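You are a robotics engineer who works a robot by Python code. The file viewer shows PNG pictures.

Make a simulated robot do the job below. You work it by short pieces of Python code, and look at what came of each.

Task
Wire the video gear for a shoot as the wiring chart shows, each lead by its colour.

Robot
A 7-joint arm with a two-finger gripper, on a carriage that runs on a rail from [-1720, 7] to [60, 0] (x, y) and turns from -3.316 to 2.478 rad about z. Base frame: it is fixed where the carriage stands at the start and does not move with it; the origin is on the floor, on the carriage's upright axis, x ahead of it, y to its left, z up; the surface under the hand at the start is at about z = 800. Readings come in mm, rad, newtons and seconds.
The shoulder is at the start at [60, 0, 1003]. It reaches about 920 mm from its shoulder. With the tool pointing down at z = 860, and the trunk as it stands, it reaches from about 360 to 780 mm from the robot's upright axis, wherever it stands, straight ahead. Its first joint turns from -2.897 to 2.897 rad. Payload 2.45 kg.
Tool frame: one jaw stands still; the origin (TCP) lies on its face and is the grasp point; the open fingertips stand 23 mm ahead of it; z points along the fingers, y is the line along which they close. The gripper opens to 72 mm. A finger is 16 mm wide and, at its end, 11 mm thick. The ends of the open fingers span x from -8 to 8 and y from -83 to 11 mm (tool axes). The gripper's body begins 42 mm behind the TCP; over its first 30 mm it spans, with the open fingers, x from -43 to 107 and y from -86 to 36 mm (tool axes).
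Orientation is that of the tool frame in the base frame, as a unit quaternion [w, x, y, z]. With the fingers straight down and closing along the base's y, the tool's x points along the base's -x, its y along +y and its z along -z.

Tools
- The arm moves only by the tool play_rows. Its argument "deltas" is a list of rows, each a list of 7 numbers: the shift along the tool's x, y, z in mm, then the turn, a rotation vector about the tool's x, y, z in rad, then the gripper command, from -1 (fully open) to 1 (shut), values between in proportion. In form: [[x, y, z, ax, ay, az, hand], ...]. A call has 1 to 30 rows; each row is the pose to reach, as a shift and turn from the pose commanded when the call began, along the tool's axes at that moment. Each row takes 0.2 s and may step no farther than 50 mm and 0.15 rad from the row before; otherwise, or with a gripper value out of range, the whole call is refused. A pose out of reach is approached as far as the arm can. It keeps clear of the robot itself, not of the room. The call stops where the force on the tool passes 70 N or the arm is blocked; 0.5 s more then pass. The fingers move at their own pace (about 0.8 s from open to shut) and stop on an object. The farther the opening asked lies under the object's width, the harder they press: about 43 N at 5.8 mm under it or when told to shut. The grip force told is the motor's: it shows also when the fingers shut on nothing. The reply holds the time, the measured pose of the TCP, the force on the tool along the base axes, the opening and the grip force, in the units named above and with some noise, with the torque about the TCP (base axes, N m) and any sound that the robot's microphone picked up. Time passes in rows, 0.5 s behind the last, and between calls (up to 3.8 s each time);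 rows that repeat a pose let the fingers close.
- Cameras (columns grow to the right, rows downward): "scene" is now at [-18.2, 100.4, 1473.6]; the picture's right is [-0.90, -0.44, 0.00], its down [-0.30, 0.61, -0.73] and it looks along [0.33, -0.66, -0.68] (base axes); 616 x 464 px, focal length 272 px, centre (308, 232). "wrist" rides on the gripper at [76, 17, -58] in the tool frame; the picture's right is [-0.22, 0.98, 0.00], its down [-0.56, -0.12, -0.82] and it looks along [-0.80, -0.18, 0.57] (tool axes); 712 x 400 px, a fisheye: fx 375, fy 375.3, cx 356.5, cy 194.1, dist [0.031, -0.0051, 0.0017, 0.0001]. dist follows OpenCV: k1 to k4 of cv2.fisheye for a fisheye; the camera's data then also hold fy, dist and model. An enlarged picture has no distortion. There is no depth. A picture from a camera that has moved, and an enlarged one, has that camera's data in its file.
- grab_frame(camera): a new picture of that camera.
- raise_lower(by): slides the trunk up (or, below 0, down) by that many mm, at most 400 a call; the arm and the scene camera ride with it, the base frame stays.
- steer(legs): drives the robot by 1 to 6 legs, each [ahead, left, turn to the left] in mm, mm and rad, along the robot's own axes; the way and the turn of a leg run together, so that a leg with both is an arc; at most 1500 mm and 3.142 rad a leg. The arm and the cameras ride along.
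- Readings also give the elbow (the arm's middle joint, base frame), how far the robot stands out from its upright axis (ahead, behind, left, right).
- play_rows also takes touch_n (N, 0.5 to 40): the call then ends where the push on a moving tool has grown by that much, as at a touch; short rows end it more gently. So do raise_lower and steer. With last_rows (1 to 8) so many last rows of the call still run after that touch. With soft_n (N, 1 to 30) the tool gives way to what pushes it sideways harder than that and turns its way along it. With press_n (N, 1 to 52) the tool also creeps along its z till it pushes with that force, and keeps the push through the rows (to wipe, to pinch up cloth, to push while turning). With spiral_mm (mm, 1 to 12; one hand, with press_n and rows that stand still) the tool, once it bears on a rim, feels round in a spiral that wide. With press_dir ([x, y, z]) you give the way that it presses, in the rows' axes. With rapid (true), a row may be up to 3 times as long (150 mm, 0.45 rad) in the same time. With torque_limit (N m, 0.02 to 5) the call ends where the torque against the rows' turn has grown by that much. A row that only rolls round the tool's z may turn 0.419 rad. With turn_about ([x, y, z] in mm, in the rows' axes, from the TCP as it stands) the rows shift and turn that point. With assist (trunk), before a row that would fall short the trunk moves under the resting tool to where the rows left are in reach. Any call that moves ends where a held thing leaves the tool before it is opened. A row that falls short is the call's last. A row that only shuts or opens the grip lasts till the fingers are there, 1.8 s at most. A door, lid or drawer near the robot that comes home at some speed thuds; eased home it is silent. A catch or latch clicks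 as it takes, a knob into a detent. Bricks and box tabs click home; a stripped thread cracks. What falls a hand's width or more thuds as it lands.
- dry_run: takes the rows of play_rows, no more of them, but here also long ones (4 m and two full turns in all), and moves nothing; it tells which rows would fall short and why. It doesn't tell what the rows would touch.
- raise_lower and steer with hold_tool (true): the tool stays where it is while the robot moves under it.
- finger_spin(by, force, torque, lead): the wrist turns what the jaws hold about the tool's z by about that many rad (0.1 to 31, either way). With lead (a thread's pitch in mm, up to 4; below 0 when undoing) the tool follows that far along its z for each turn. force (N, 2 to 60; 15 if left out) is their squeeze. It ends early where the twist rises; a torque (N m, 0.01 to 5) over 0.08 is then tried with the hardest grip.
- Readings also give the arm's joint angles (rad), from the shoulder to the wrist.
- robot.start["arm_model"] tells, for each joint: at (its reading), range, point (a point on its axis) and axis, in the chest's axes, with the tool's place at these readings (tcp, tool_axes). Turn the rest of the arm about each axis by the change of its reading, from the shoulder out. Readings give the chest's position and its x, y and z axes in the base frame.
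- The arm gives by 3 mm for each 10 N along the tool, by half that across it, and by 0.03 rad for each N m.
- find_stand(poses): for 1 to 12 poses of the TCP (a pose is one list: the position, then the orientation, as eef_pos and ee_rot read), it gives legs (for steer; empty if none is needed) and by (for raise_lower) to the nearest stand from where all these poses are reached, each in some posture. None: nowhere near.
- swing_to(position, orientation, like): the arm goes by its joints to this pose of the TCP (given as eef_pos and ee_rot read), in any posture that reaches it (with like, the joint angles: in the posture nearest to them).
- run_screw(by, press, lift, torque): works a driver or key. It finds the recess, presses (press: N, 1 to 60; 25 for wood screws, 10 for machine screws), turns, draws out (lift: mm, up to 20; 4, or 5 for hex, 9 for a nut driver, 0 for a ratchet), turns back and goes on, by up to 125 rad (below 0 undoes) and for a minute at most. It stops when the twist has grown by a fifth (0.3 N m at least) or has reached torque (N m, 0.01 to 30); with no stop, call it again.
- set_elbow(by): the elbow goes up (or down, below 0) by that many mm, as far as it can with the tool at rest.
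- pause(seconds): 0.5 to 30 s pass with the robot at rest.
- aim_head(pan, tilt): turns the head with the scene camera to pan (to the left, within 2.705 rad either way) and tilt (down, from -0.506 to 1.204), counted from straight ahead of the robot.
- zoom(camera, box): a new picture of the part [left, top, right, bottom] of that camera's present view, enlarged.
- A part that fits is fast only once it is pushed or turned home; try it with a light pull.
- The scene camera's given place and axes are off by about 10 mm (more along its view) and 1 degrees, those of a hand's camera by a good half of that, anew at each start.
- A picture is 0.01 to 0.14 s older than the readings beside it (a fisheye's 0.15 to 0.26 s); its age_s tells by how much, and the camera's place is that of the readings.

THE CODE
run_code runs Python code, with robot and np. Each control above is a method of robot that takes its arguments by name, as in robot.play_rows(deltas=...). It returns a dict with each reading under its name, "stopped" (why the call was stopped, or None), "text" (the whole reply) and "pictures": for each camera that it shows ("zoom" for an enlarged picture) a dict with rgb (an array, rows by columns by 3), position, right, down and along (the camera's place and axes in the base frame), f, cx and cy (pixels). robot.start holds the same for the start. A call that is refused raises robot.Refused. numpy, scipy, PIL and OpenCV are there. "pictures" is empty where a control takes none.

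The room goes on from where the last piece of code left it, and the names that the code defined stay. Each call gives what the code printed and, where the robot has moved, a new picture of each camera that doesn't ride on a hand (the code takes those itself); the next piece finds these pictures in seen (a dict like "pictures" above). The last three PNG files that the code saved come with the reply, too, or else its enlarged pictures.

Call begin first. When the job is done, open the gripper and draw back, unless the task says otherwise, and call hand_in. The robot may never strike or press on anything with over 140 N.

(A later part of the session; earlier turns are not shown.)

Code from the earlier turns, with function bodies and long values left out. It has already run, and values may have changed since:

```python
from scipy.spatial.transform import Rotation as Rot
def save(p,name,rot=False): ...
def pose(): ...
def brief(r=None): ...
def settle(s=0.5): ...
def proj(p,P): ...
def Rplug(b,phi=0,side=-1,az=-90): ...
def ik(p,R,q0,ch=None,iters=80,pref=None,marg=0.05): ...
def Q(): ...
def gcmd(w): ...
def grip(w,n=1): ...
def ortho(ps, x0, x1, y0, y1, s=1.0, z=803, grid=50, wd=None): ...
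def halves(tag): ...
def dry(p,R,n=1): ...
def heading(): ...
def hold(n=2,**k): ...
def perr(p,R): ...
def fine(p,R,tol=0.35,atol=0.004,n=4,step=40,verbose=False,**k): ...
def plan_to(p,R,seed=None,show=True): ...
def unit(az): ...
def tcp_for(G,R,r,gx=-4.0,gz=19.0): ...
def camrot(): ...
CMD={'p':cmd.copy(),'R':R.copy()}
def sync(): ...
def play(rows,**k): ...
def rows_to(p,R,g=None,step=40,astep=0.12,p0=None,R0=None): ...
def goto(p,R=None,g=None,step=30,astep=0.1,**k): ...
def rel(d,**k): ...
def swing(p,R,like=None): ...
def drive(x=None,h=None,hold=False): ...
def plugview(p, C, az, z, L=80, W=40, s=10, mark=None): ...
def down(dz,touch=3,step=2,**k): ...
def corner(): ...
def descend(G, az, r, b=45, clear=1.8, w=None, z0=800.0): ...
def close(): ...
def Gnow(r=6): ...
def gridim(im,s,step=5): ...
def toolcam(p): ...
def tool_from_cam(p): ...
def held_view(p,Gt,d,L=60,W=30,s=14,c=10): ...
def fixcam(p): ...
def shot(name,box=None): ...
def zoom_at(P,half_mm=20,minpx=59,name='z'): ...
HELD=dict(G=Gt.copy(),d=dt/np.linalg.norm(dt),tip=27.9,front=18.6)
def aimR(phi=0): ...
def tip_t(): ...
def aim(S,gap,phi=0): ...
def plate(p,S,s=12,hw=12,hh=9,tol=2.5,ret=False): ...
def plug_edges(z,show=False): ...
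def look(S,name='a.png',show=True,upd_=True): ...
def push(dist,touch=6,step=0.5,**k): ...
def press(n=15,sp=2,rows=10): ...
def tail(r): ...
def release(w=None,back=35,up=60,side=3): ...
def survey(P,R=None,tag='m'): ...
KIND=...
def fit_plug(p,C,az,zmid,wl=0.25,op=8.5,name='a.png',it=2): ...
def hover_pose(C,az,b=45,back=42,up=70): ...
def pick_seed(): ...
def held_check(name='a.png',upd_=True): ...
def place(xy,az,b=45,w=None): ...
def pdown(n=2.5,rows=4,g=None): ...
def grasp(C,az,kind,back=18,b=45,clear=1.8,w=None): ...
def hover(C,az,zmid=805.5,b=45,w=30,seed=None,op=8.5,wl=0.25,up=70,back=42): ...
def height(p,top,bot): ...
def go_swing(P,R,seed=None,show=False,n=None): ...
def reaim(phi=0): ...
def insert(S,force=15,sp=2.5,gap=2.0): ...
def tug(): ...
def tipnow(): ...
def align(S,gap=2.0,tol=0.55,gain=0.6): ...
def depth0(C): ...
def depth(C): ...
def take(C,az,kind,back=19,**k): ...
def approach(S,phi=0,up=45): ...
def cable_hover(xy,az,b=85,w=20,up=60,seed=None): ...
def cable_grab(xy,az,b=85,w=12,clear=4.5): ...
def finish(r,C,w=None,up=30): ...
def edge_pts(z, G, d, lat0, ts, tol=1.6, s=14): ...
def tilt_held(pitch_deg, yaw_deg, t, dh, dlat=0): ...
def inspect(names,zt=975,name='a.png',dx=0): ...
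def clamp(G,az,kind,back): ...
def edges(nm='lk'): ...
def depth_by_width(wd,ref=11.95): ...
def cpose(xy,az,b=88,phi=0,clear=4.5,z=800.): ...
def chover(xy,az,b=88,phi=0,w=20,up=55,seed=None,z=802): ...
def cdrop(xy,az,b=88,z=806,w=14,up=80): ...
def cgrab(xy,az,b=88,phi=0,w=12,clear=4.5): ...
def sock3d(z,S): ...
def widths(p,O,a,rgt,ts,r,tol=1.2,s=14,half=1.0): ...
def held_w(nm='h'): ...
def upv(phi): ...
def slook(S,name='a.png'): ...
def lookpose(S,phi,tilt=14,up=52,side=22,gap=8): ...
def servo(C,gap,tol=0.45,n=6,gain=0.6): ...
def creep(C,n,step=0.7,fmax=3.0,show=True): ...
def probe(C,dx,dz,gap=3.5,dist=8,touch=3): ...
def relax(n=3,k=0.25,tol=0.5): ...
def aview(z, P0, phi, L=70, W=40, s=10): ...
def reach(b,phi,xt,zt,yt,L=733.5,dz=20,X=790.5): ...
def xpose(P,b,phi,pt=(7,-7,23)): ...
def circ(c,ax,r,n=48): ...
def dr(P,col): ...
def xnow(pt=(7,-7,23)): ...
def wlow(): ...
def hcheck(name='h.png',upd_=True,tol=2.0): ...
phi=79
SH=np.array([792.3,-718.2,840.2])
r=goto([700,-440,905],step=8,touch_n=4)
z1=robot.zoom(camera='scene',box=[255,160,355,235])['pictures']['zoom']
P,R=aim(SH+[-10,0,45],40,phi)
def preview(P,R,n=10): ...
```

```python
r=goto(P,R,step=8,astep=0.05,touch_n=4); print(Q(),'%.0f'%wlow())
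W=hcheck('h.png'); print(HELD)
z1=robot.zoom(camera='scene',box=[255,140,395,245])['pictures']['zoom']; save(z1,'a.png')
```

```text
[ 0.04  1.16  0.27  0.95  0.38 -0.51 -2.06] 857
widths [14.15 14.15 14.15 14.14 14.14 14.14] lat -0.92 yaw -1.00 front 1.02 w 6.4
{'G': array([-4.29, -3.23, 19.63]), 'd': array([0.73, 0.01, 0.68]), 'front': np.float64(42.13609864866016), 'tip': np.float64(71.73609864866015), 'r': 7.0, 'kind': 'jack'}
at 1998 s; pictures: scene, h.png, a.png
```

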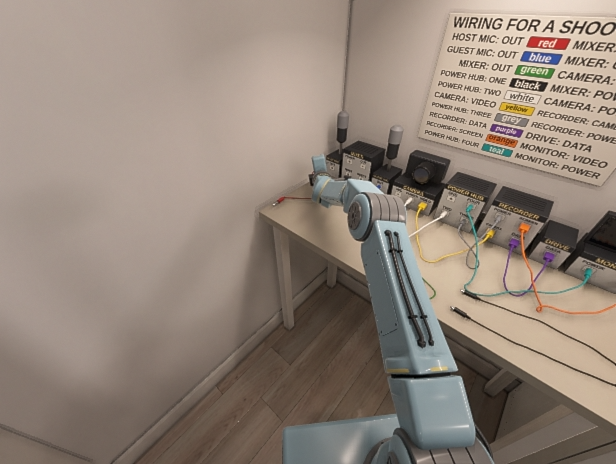

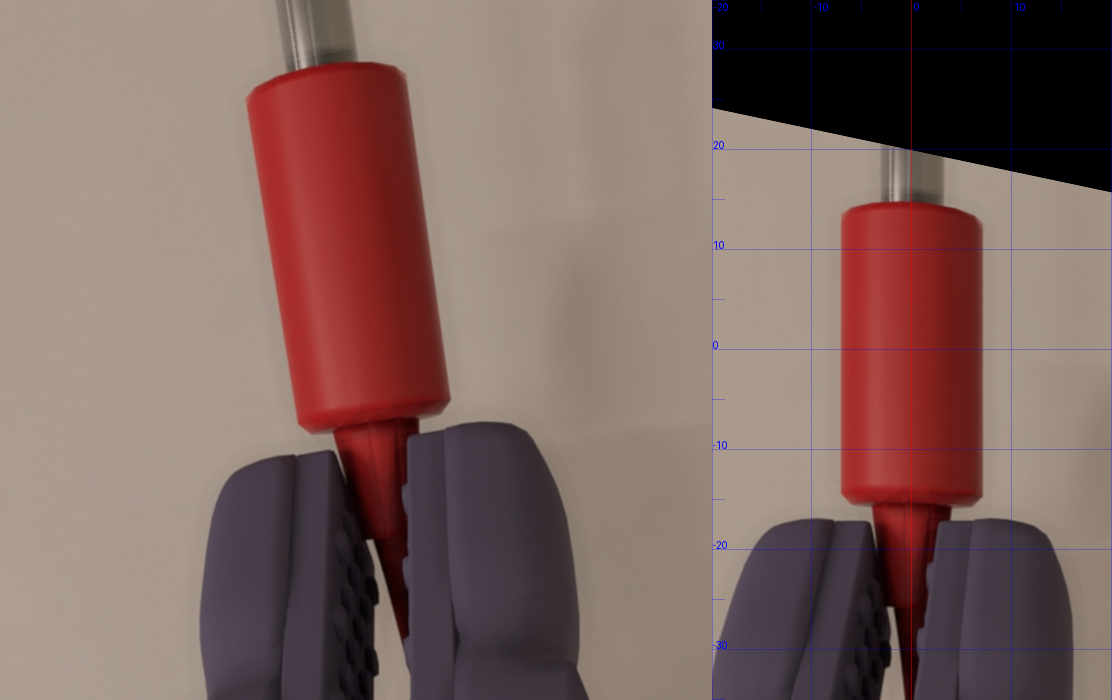

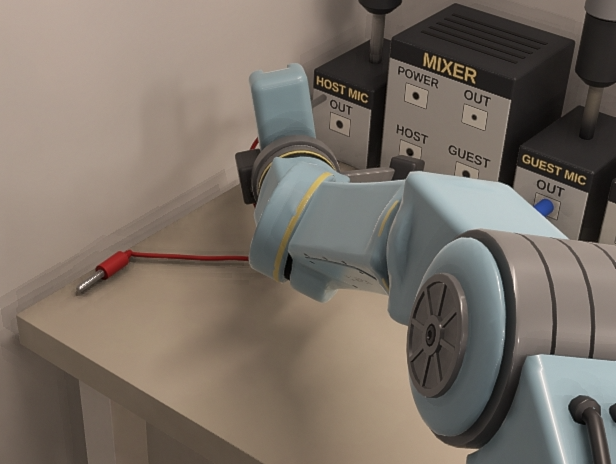

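```python
Hs=[]
for k in [dict(tilt=16,up=62,side=-18,gap=8),dict(tilt=22,up=48,side=-16,gap=6)]:
    P,Rl=lookpose(SH,phi,**k); r=goto(P+[0,6,0],Rl,step=6,astep=0.04,touch_n=4); r=goto(P,Rl,step=3,touch_n=4); print(Q(),'%.0f'%wlow(),shot('p')['position'])
    Hs.append(slook(SH))
print(np.array(Hs))
```

```text
[-0.04  1.22  0.11  0.86  0.92 -0.67 -2.3 ] 828 [ 635.04 -616.11  869.68]
socket-S [-22.    29.7   11.62] [32.9  26.81  0.  ] Q 0
[-0.09  1.36  0.13  0.56  1.22 -0.71 -2.62] 814 [ 660.16 -606.44  862.13]
socket-S [-6.75 27.96  9.36] [30.21 25.06  0.  ] Q 0
[[ 770.3  -688.5   851.82]
 [ 785.55 -690.24  849.56]]
at 2004 s; pictures: scene, a.png
```

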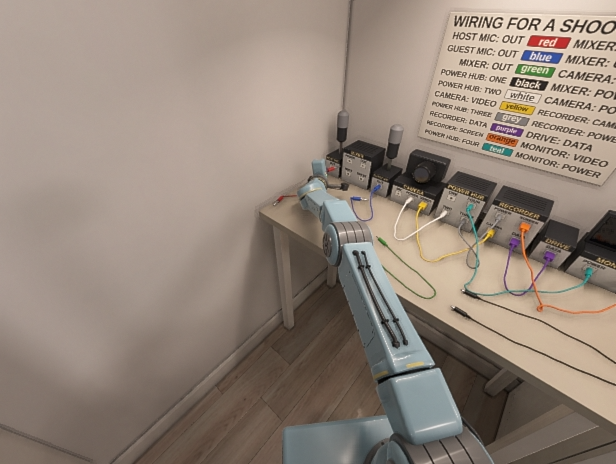

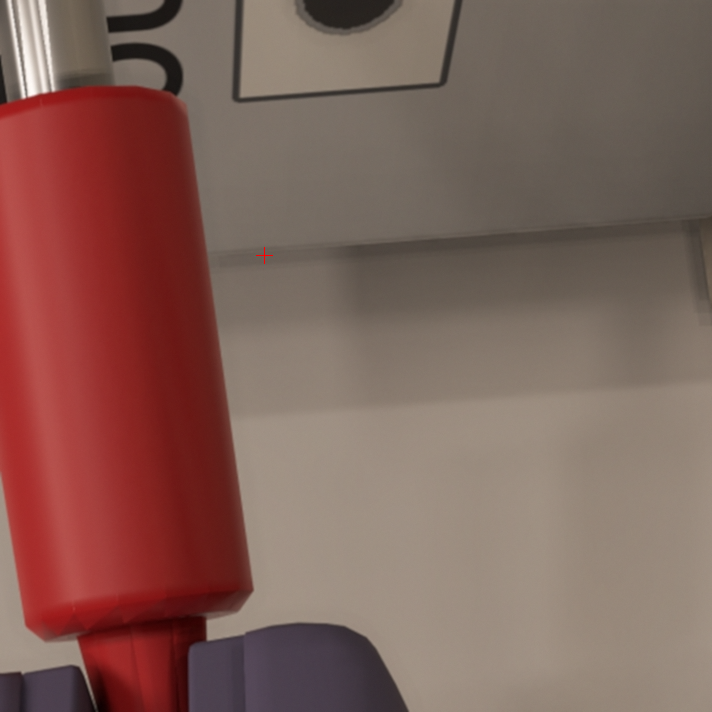

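```python
Hs=[]
for k in [dict(tilt=22,up=82,side=-16,gap=6),dict(tilt=18,up=92,side=-10,gap=5)]:
    P,Rl=lookpose(SH,phi,**k); r=goto(P,Rl,step=4,astep=0.03,touch_n=4); print(Q(),'%.0f'%wlow(),shot('p')['position'])
    Hs.append(slook(SH))
print(np.array(Hs))
```

```text
[-0.07  1.22  0.08  0.87  1.06 -0.78 -2.34] 824 [ 625.51 -607.78  869.51]
socket-S [ 2.37 -2.02 -0.28] [23.89 17.86  0.4 ] Q 0.395676862551214
[-0.03  1.16  0.09  1.    0.87 -0.76 -2.17] 826 [ 608.3  -615.5   866.34]
socket-S [ 2.63 -1.7  -0.36] [23.95 17.86  0.37] Q 0.36591243613255664
[[ 794.67 -720.22  839.92]
 [ 794.93 -719.9   839.84]]
at 2009 s; pictures: scene, a.png
```

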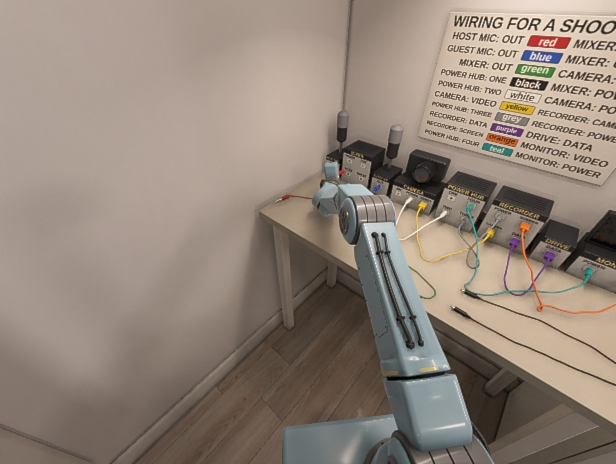

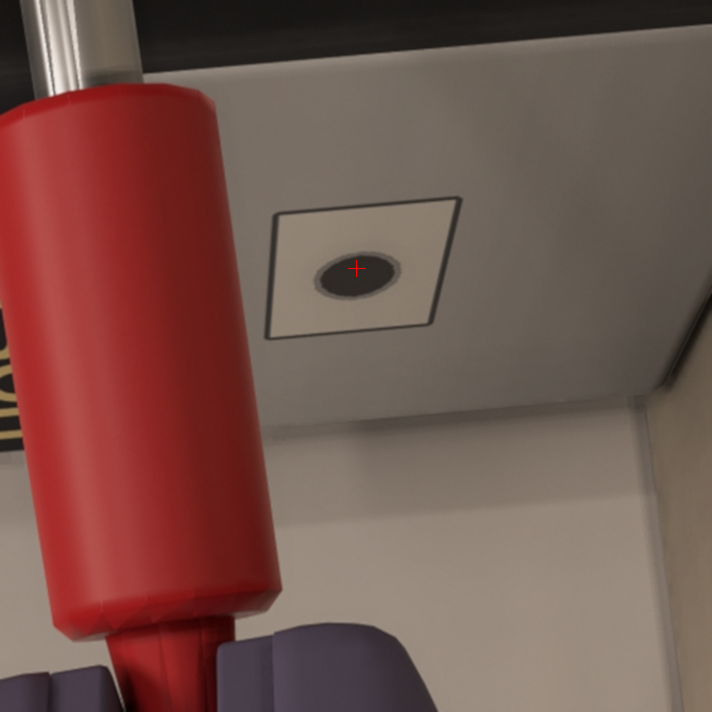

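```python
SH=np.array([792.4,-718.4,840.2])
P,R=aim(SH+[0,0,12],16,phi); r=goto(P,R,step=5,astep=0.03,touch_n=4); W=hcheck(None)
P,R=aim(SH,7,phi); r=goto(P,R,step=2,touch_n=4); e=servo(SH,3.5); print(Q(),'%.0f'%wlow())
def sview(P,half=14,name='a.png'):
    s=robot.grab_frame(camera='scene')['pictures']['scene']; u,v=proj(s,P)[0]
    z=robot.zoom(camera='scene',box=[int(u-half*1.33),int(v-half),int(u+half*1.33),int(v+half)])['pictures']['zoom']; save(z,name); return z
z1=sview(SH+[0,20,0],20)
```

```text
widths [14.13 14.13 14.12 14.12 14.12 14.11] lat -0.02 yaw -0.01 front 0.43 w 6.4
   e [0.04 6.61 0.13]
   e [-1.39  3.62  0.61]
   e [-0.28  5.45 -0.68]
   e [ 0.1   2.11 -0.44]
[ 0.02  1.35  0.21  0.63  0.31 -0.33 -2.04] 815
at 2019 s; pictures: scene, a.png
```

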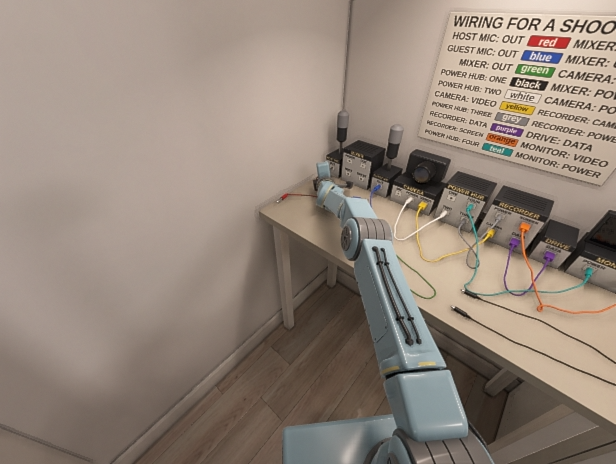

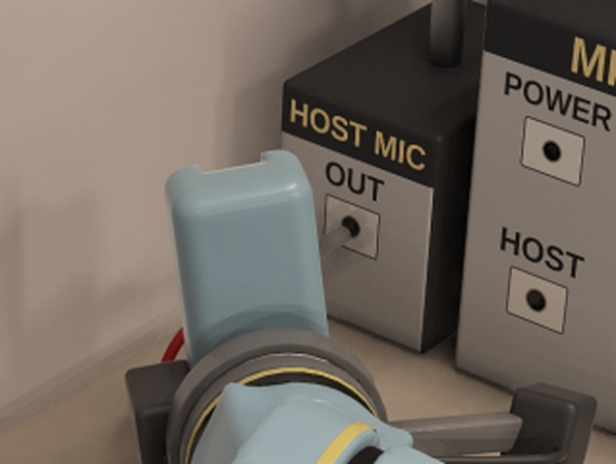

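```python
def creep2(C,depth,step=1.0,fmax=3.0,n=20,lat=0.9):
    for i in range(n):
        r1=rel([0,-step,0]); r=hold(4); f=np.array(r['mean force']); e=tipnow()-C; sn='snap' in r['text']+r1['text']
        print('e',e,'F',f,'snap' if sn else '','SHORT' if 'short' in r1['text'] else '')
        if f[1]>fmax or e[1]<-depth or sn or 'short' in r1['text']: break
        if abs(f[0])>lat or abs(f[2])>lat: rel([0.3*f[0],0,0.3*f[2]])
    return e,f
e,f=creep2(SH,7,1.0,2.5,10); print(Q())
z1=sview(SH+[0,20,0],20)
```

```text
e [ 0.45  1.84 -0.01] F [-0.11 -0.03  0.29]  
e [ 0.27  1.13 -0.06] F [-0.2   0.29 -0.05]  
e [ 0.24 -0.37  0.3 ] F [-0.3   0.25  0.12]  
e [ 0.47 -1.13 -0.31] F [0.12 0.1  0.17]  
e [ 1.58 -0.65 -0.6 ] F [-0.12  0.02  0.2 ]  
e [ 1.18 -3.01  0.45] F [0.01 0.04 0.01]  
e [ 2.24 -3.87  1.05] F [-0.38  0.07 -0.18]  
e [ 1.31 -4.9   0.27] F [-0.35  0.33  0.07]  
e [ 0.16 -5.96 -0.03] F [-0.19  0.09 -0.2 ]  
e [ 1.18 -6.48  0.3 ] F [-0.53  0.32  0.01]  
[ 0.01  1.39  0.19  0.53  0.31 -0.26 -2.06]
at 2033 s; pictures: scene, a.png
```

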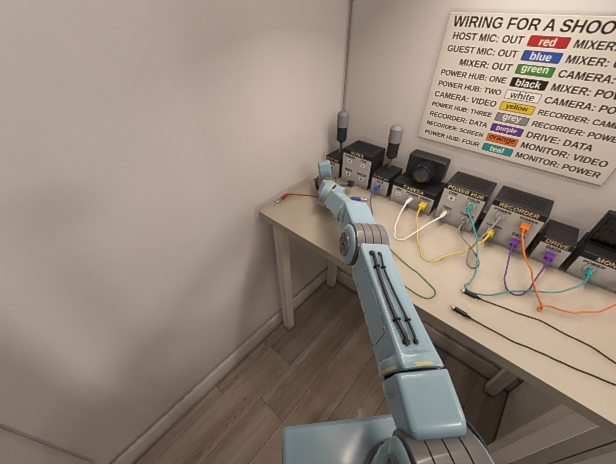

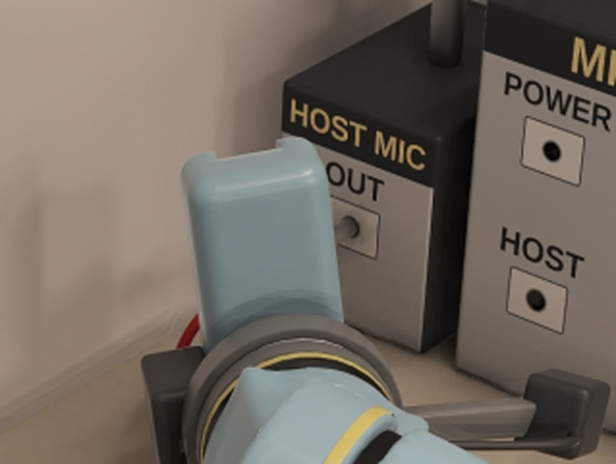

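```python
def creep3(C,depth,step=1.0,fmax=6.0,n=20,x0=0.2,z0=0.0,qmin=0.27):
    e=tipnow()-C
    for i in range(n):
        cx=np.clip(0.5*(x0-e[0]),-0.8,0.8) if abs(e[0]-x0)>0.5 else 0; cz=np.clip(0.5*(z0-e[2]),-0.8,0.8) if abs(e[2]-z0)>0.6 else 0
        r1=rel([cx,-step,cz],step=0.6); r=hold(4); f=np.array(r['mean force']); e=tipnow()-C; sn='snap' in r['text']+r1['text']
        print('e',e,'F',f,Q()[2:],'snap' if sn else '','SHORT' if 'short' in r1['text'] else '')
        if f[1]>fmax or e[1]<-depth or sn or 'short' in r1['text'] or Q()[3]<qmin: break
    return e,f
e,f=creep3(SH,17,1.2,6,16)
z1=sview(SH+[0,20,0],20); W=hcheck('h.png',upd_=False)
```

```text
e [ 1.1  -8.28 -0.41] F [-0.15 -0.08  0.32] [ 0.19  0.51  0.3  -0.25 -2.06]  
e [ 0.69 -9.67  0.67] F [ 0.32  0.04 -0.1 ] [ 0.18  0.5   0.3  -0.24 -2.06]  
e [  1.21 -11.06  -0.53] F [0.74 0.12 0.88] [ 0.18  0.48  0.29 -0.23 -2.06]  
e [ -0.31 -11.41  -0.43] F [1.32 1.44 0.34] [ 0.17  0.47  0.31 -0.22 -2.07]  
e [  0.24 -11.85  -0.84] F [-0.08  3.76  0.24] [ 0.16  0.46  0.32 -0.21 -2.07]  
e [ -0.74 -13.08   0.29] F [ 0.02  3.43 -0.57] [ 0.15  0.44  0.33 -0.2  -2.08]  
e [ -0.07 -15.12  -0.24] F [ 0.41  1.1  -0.13] [ 0.14  0.41  0.34 -0.18 -2.09]  
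e [  0.38 -15.64  -0.33] F [-0.51  2.94  0.07] [ 0.13  0.39  0.35 -0.17 -2.09]  
e [  0.66 -17.68  -0.05] F [ 0.07  2.62 -0.97] [ 0.1   0.35  0.37 -0.14 -2.1 ]  
widths [14.11 14.1  14.1  14.09 14.1  14.09] lat -0.19 yaw -0.44 front 0.42 w 6.4
at 2049 s; pictures: scene, a.png, h.png
```

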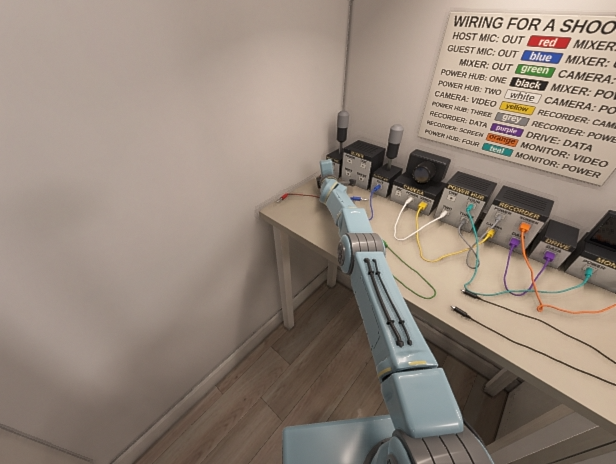

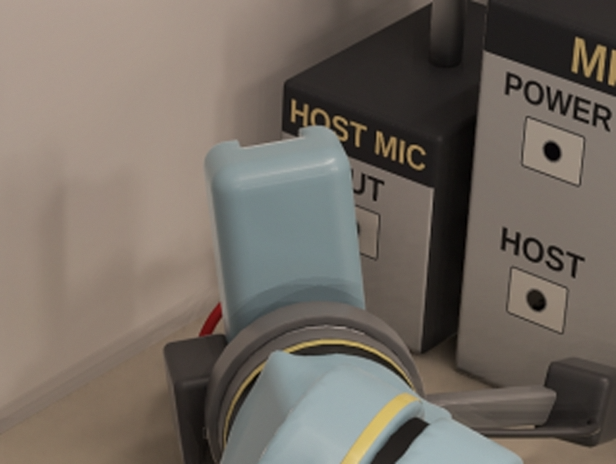

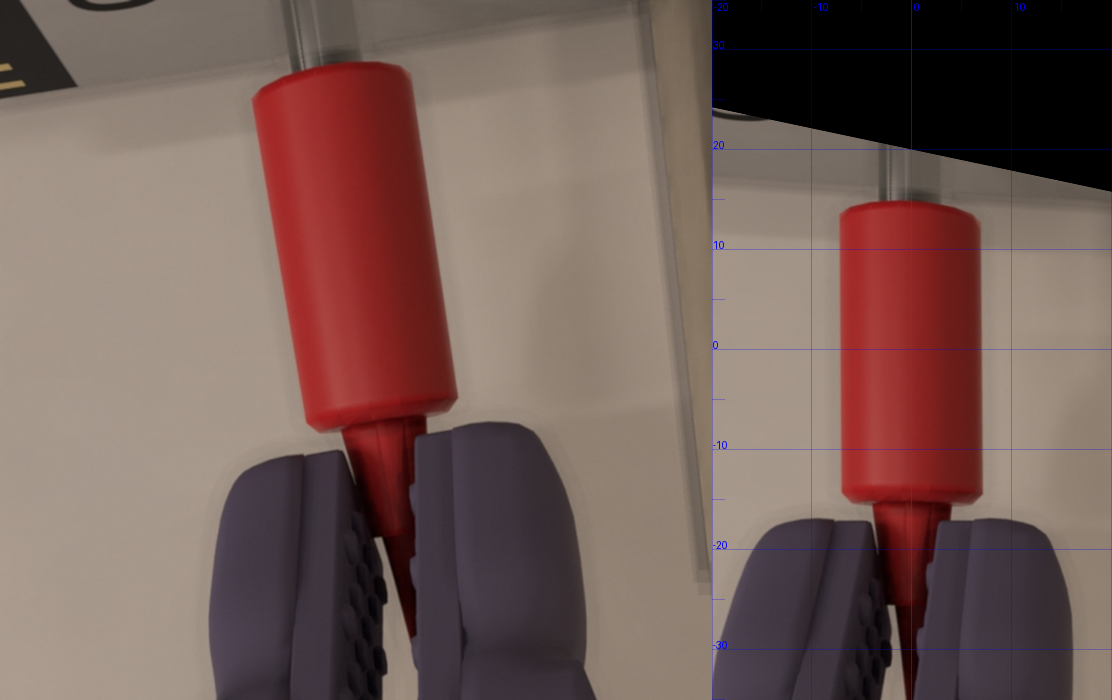

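```python
rel([0,1.8,0],step=0.6); r=hold(3); print(r['mean force'])
g=gcmd(15); play([[0,0,0,0,0,0,g]]); play([[0,1.5,0,0,0,0,g],[0,3,0,0,0,0,g]]); settle()
z=zoom_at(SH+[0,35,0],32,name='r1'); save(np.hstack([z['rgb'][:700],aview(z,SH+[0,35,0],phi)]),'b.png')
r=goto(CMD['p']-CMD['R'][:,2]*35+[0,0,1],step=2,touch_n=3); print(Q())
r=rel([-25,10,50],step=5,touch_n=3); print(Q()); settle()
z1=sview(SH+[0,60,0],30); save(shot('w'),'c.png')
```

```text
[1.71, -4.34, 0.26]
[ 0.07  1.25  0.26  0.86  0.26 -0.48 -1.96]
[ 0.12  1.1   0.29  1.06  0.27 -0.52 -1.95]
at 2061 s; pictures: scene, b.png, a.png, c.png
```

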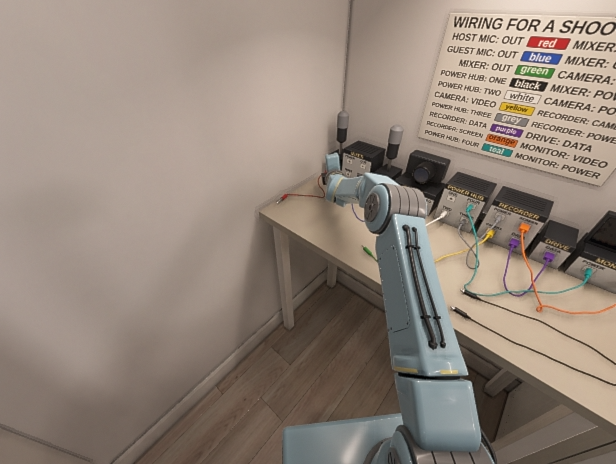

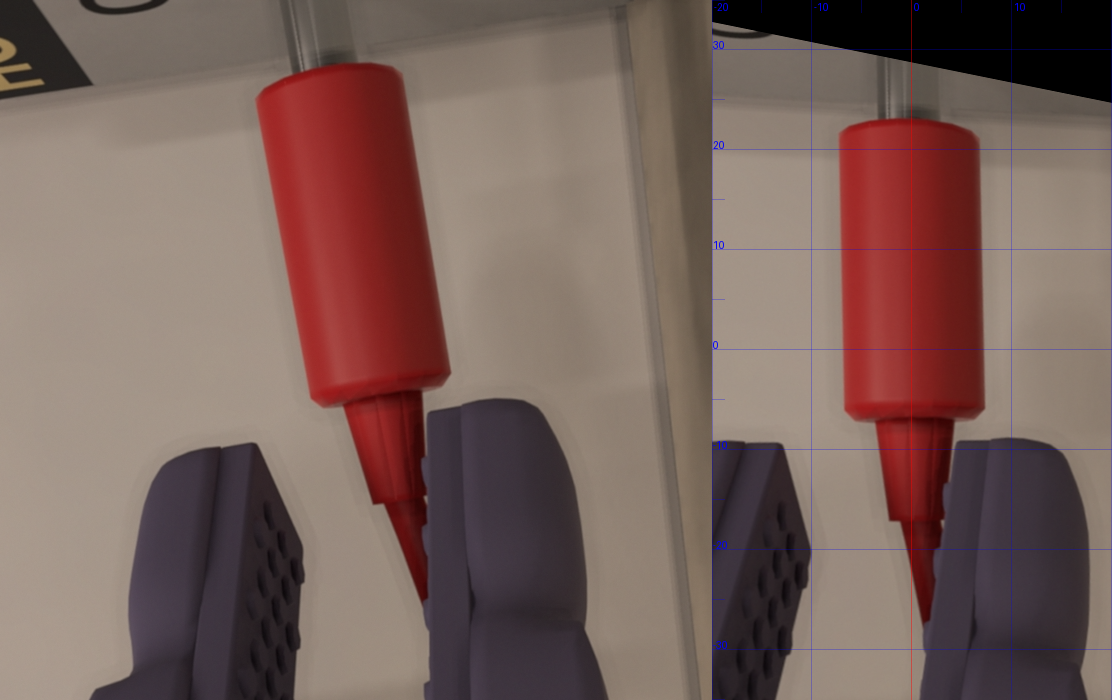

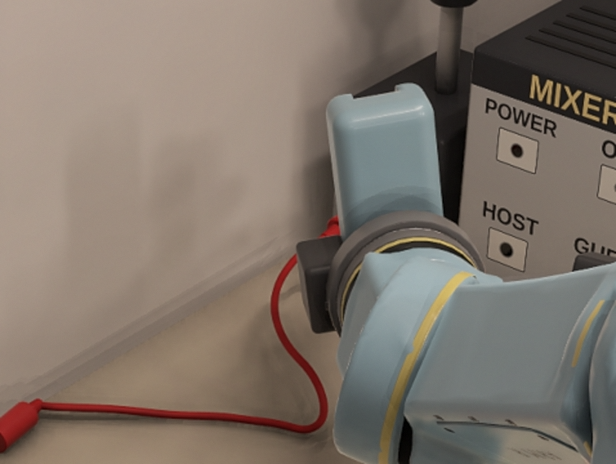

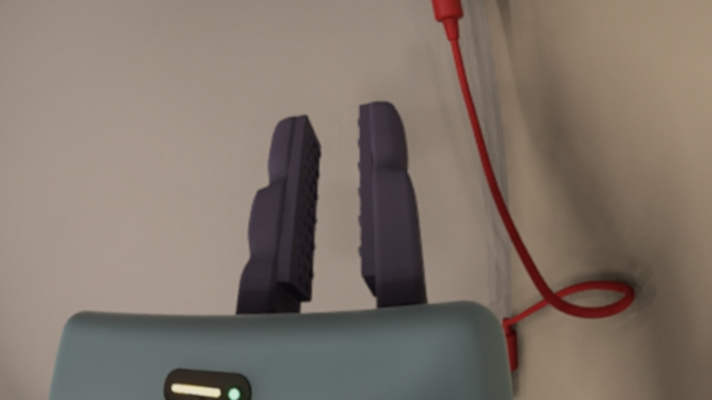

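```python
r=goto([690,-560,950],step=12,touch_n=4)
P,R=hover_pose([425,-494],-17,38,up=70)
HELD['tip']=10; preview(P+[0,0,50],R,6)
grip(24); r=goto(P+[0,0,50],R,step=20,astep=0.08); r=goto(P,R); settle(); print(Q())
z=zoom_at([425,-494,806],40); C,az=fit_plug(z,[425,-494],-17,805.5,op=8)
```

```text
[ 0.27  0.76  0.36  1.61  0.04 -0.67 -1.93] 0.0 tip [ 656.34 -564.61  947.83]
[ 0.41  0.68  0.39  1.76 -0.29 -0.66 -1.94] 0.0 tip [ 605.67 -548.67  944.94]
[ 0.53  0.6   0.42  1.86 -0.64 -0.63 -1.94] 0.0 tip [ 554.16 -532.72  941.19]
[ 0.64  0.53  0.42  1.94 -0.99 -0.62 -1.92] 0.0 tip [ 501.68 -517.05  936.77]
[ 0.71  0.45  0.38  2.   -1.32 -0.65 -1.89] 0.0 tip [ 448.19 -501.89  931.92]
[ 0.75  0.37  0.32  2.05 -1.58 -0.69 -1.93] 0.0 tip [ 393.75 -487.44  926.92]
[ 0.72  0.46  0.28  2.1  -1.39 -0.67 -2.18]
plug centre [ 427.22 -493.4   805.5 ] az -19.1 width 11.8 length 30.3
at 2072 s; pictures: scene, a.png
```

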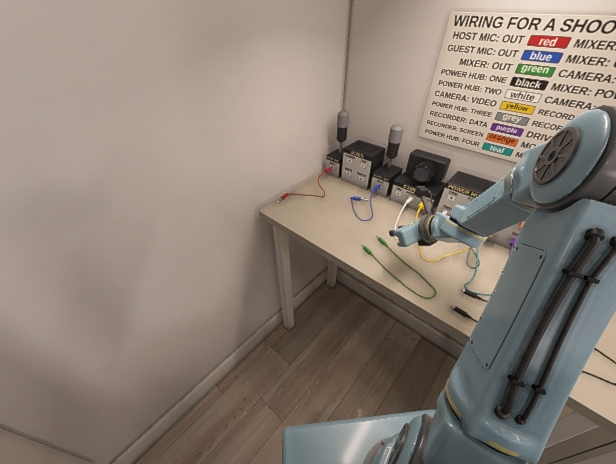

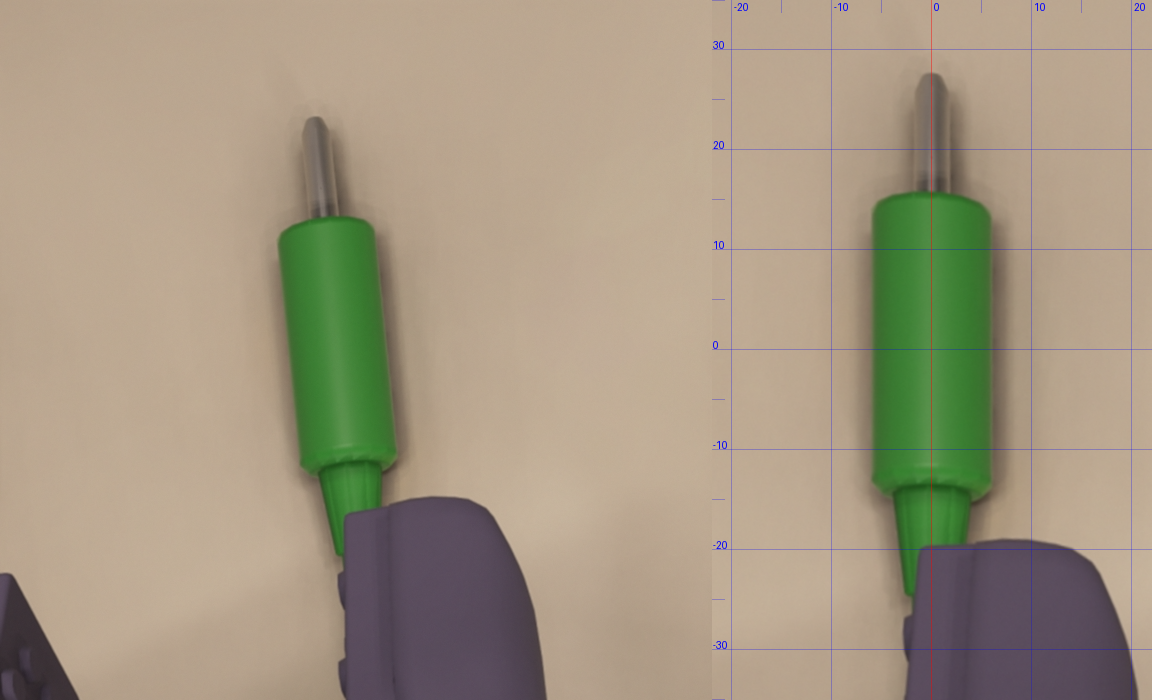

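```python
KIND['mini'].update(r=5.9,h=5.9,L=28.3,tip=13.8)
ok=grasp(C,az,'mini',back=21,b=38)
if ok:
    HELD['r']=6.0; r=rel([0,0,12],step=4,touch_n=5); r=rel([0,0,45],step=10,touch_n=5); held_check('h.png'); edges('h'); print(HELD)
```

```text
err at 15 up [1.56 1.22 0.74]
stopped in row 15: the force on the tool changed by as much as was asked; the commanded pose now lies on the row's line, as far along as the tool got corner [ 419.26 -499.37  800.32] aim [ 419.41 -498.84  800.  ] F [-0.6, 0.2, 0.1]
pressed [ 419.3  -499.37  800.35] [-0.7, -1.1, 1.9] [0.12, -0.09, 2.25]
t 2080.7 pos [407.6, -494.0, 820.0] q [0.073, 0.886, -0.15, 0.433] F [0.3, 2.3, 3.1] M [0.04, -0.02, 0.0] w 10.0 43.4 stop None
corner [ 420.1  -498.34  799.56]
held [-3.55 -5.5  17.32] [0.61 0.   0.79]
plug lat 0.05 width 11.86 front 0.63 w 10.0 F [1.2, -0.9, 0.3]
h L [-5.95 -5.93 -5.91 -5.88 -5.87] slope -0.014 R [5.91 5.93 5.95] slope -0.013
{'G': array([-3.42, -5.45, 17.5 ]), 'd': array([0.61, 0.  , 0.79]), 'front': 21, 'tip': 34.8, 'r': 6.0, 'kind': 'mini'}
at 2085 s; pictures: scene, h.png
```

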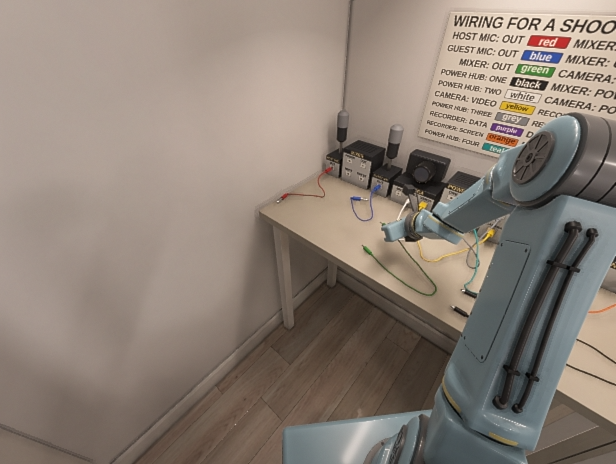

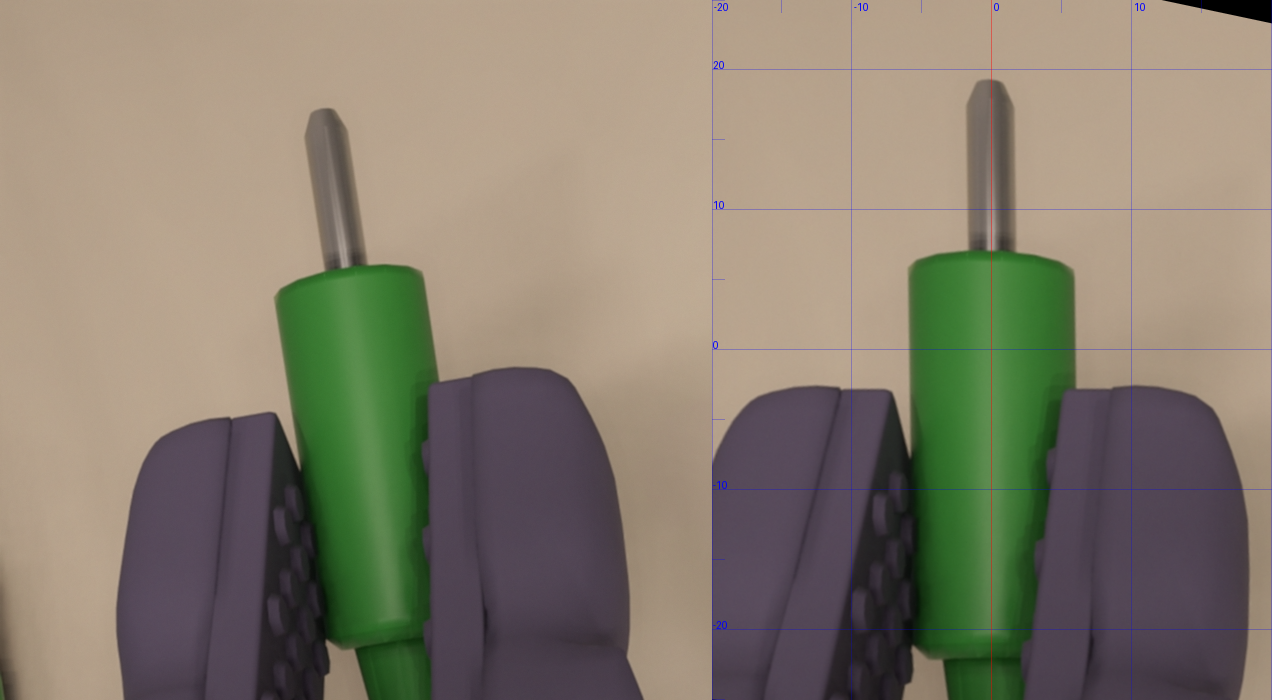

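```python
HELD['tip']=34.0; tilt_held(0,-0.7,17,0)
php=72
def pushR(az=-78,ph=None):
    d=HELD['d']; R=Rplug(np.degrees(np.arctan2(d[0],d[2])),php if ph is None else ph,-1,az)
    fix=np.cross(R@d,unit(az)); return Rot.from_rotvec(fix).as_matrix()@R
Rp=pushR(); up_=upv(php)
def ppose(back,off): return SH+[0,back,0]+up_*off-Rp@tip_t()
q=np.array([0.05,1.3,0.25,0.7,0.3,-0.4,-2.0])
for back in (55,41,35,28.5,24,20,16):
    q,e1,e2=ik(ppose(back,5.65),Rp,q); print(back,q,round(e1,1))
goto([560,-510,920],Rplug(38,20,-1,-35),step=15,astep=0.08,touch_n=4)
preview(ppose(62,16)+[0,0,30],Rp,6)
```

```text
55 [ 0.04  1.25  0.2   0.79  0.23 -0.32 -2.06] 0.0
41 [ 0.05  1.3   0.21  0.7   0.19 -0.25 -2.07] 0.0
35 [ 0.05  1.32  0.21  0.65  0.17 -0.22 -2.08] 0.0
28.5 [ 0.05  1.34  0.22  0.59  0.15 -0.18 -2.08] 0.0
24 [ 0.05  1.36  0.22  0.54  0.13 -0.15 -2.09] 0.0
20 [ 0.05  1.39  0.22  0.49  0.12 -0.11 -2.1 ] 0.0
16 [ 0.05  1.41  0.22  0.43  0.11 -0.07 -2.11] 0.0
[ 0.42  0.72  0.44  1.63 -1.18 -0.27 -1.73] 0.0 tip [ 634.58 -549.66  903.11]
[ 0.33  0.78  0.35  1.54 -0.84 -0.33 -1.82] 0.0 tip [ 664.58 -571.45  899.08]
[ 0.24  0.86  0.27  1.43 -0.58 -0.38 -1.83] 0.0 tip [ 693.72 -593.18  894.35]
[ 0.15  0.94  0.21  1.3  -0.35 -0.4  -1.81] 0.0 tip [ 722.09 -614.68  888.82]
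[ 0.07  1.03  0.13  1.13 -0.13 -0.39 -1.79] 0.0 tip [ 749.86 -635.8   882.43]
[-0.02  1.15  0.02  0.9   0.11 -0.33 -1.78] 0.0 tip [ 777.18 -656.4   875.14]
at 2091 s; pictures: scene
```

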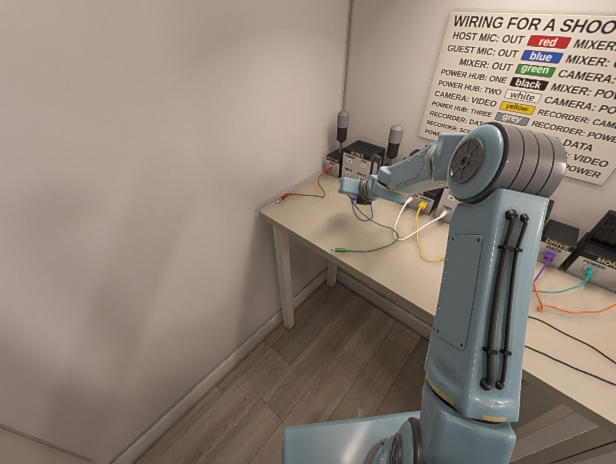

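```python
php=76; Rp=pushR(); up_=upv(php)
r=goto(ppose(62,18)+[0,0,30],Rp,step=10,astep=0.06,touch_n=4)
r=goto(ppose(54,13),Rp,step=4,touch_n=3); settle(); print(Q(),'%.0f'%wlow())
def pview(name='a.png',back=42):
    z=zoom_at(SH+[0,back,0],30,name='pv'); tip=z['tp']+z['tR']@tip_t(); e=tip-SH
    rg=np.array([-up_[2],0,up_[0]]); print('tip back %.1f off %.1f side %.1f'%(e[1],e@up_,e@rg))
    save(np.hstack([z['rgb'][:700],aview(z,SH+[0,back,0]+up_*5.65,php,L=50,W=36,s=14)]),name); return z
z=pview(); z1=sview(SH+[0,100,0],45,'b.png')
rg=np.array([-up_[2],0,up_[0]]); print(widths(z,SH,np.array([0,1.,0]),rg,[17,22,27,32,37],7.0,tol=2.0).T)
```

```text
[ 0.01  1.23  0.08  0.86  0.1  -0.41 -1.73] 826
tip back 53.8 off 14.1 side 0.8
[[17.   22.   27.   32.   37.  ]
 [  nan   nan   nan   nan 14.04]
 [  nan   nan   nan   nan -0.09]]
at 2104 s; pictures: scene, a.png, b.png
```

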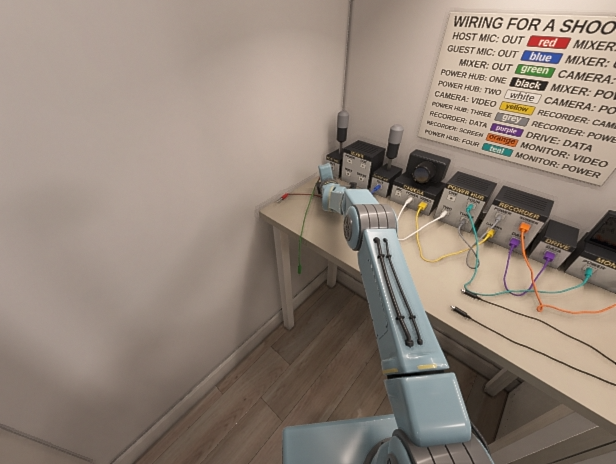

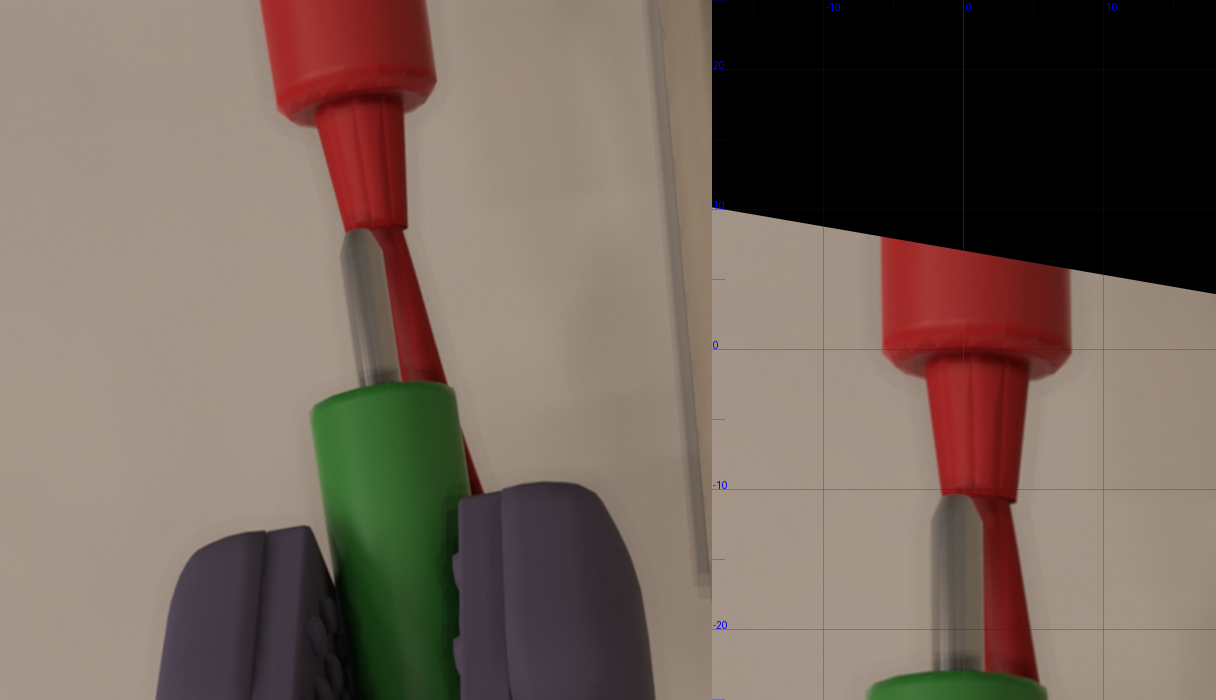

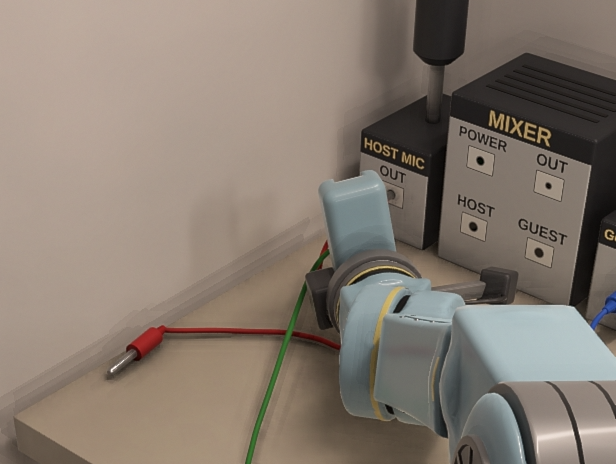

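```python
def tipe():
    e=tipnow()-SH; return np.array([e[1],e@up_,e@rg])
def tomove(db,do,ds,**k): return rel(np.array([0,db,0])+up_*do+rg*ds,**k)
for i in range(4):
    e=tipe(); print(e); d=np.array([45.5,8.5,-0.3])-e
    if np.abs(d).max()<0.6: break
    tomove(*(d*0.8),step=1.2); settle()
r=hold(4); f0=np.array(r['mean force']); print('zero',f0)
for i in range(7):
    tomove(0,-0.7,0); r=hold(4); f=np.array(r['mean force']); print(tipe(),f,'Fu %.1f'%(f@up_))
    if f@up_>0.9: break
z=pview()
```

```text
[53.78 14.14  0.8 ]
[47.02 10.06 -0.39]
[45.44  7.48  0.25]
[45.49  7.48  0.25]
zero [-0.25  0.25  0.27]
[45.49  8.74 -1.12] [-0.35  0.2   0.2 ] Fu 0.4
[45.04  8.38 -0.44] [-0.36  0.18 -0.18] Fu 0.3
[45.76  8.03 -0.52] [-0.24  0.09  0.23] Fu 0.3
[45.86  7.65 -0.31] [-0.19  0.15  0.14] Fu 0.2
[46.02  5.35 -0.37] [-0.37  0.29  0.22] Fu 0.4
[45.82  5.31  0.58] [-0.91 -0.17  0.72] Fu 1.1
tip back 45.8 off 5.3 side 0.6
at 2118 s; pictures: scene, a.png
```

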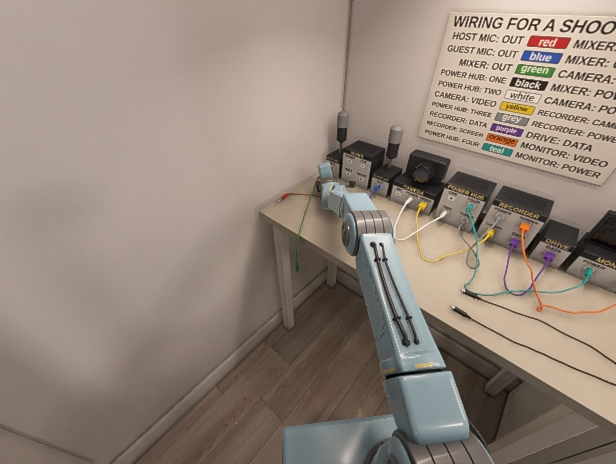

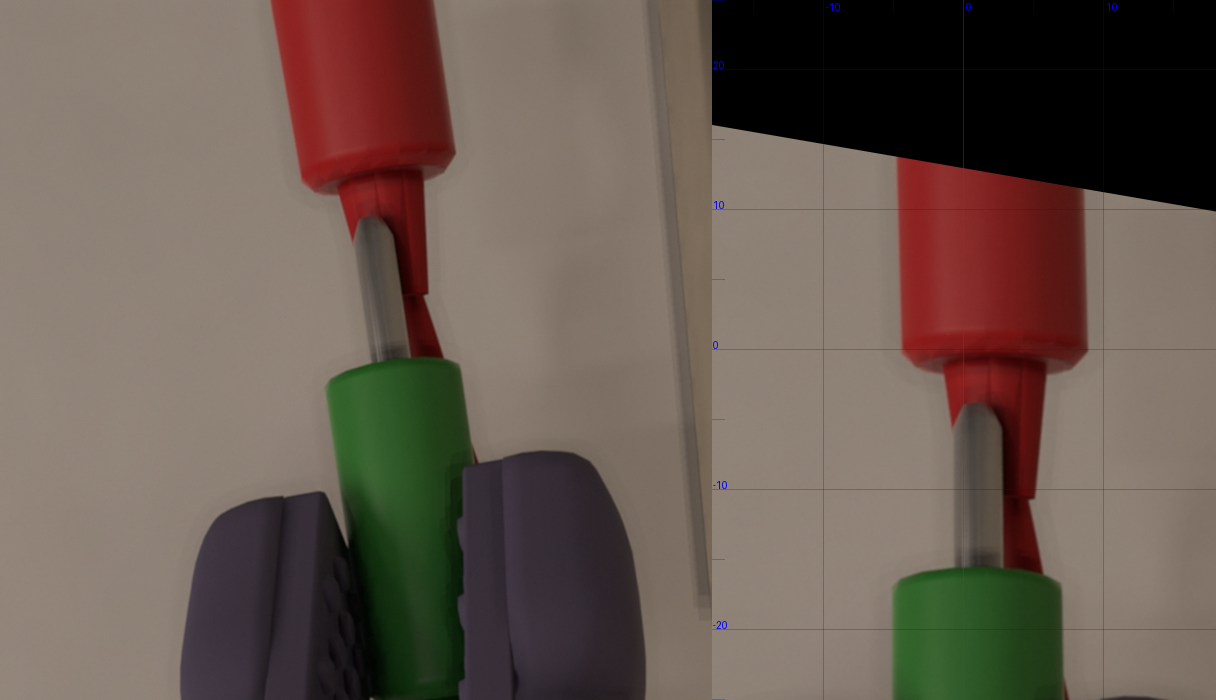

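```python
def pushloop(n,step=1.2,fmax=16,Fu=0.6):
    r=hold(4); f=np.array(r['mean force'])
    for i in range(n):
        du=np.clip(0.5*(f@up_-Fu),-1.2,1.5); ds=np.clip(0.4*(f@rg),-1,1)
        if abs(du)<0.2: du=0
        if abs(ds)<0.25: ds=0
        if f[1]<1.5: du=max(du,-0.2)
        r1=tomove(-step,du,ds,step=0.8); r=hold(4); f=np.array(r['mean force']); sn='snap' in r['text']+r1['text']; e=tipe()
        print(e,'Fy %.1f Fu %.1f Fs %.1f'%(f[1],f@up_,f@rg),Q()[3:6],'snap' if sn else '','SHORT' if 'short' in r1['text'] else '')
        if sn or f[1]>fmax or 'short' in r1['text'] or e[1]>7.6: break
    return sn
sn=pushloop(9); z=pview(back=38)
```

```text
[44.46  5.47 -0.22] Fy 0.2 Fu 0.9 Fs -0.2 [ 0.74  0.08 -0.34]  
[44.08  6.34  0.48] Fy 0.2 Fu 0.4 Fs -0.1 [ 0.73  0.07 -0.34]  
[41.41  5.99 -0.27] Fy 1.0 Fu -0.0 Fs -0.1 [ 0.72  0.07 -0.33]  
[41.38  5.57 -0.45] Fy 2.4 Fu 0.7 Fs 0.1 [ 0.72  0.06 -0.32]  
[41.01  4.58 -1.94] Fy 4.9 Fu 1.6 Fs 0.1 [ 0.71  0.06 -0.32]  
[41.06  4.68 -1.21] Fy 7.3 Fu 2.1 Fs 0.0 [ 0.7   0.05 -0.32]  
[40.28  5.47 -2.01] Fy 7.3 Fu 1.4 Fs -0.1 [ 0.7   0.04 -0.31]  
[40.18  5.34 -2.29] Fy 8.0 Fu 1.6 Fs -0.0 [ 0.7   0.03 -0.31]  
[38.79  4.86 -1.76] Fy 10.8 Fu 2.4 Fs -0.0 [ 0.69  0.02 -0.3 ]  
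tip back 38.8 off 4.9 side -1.8
at 2133 s; pictures: scene, a.png
```

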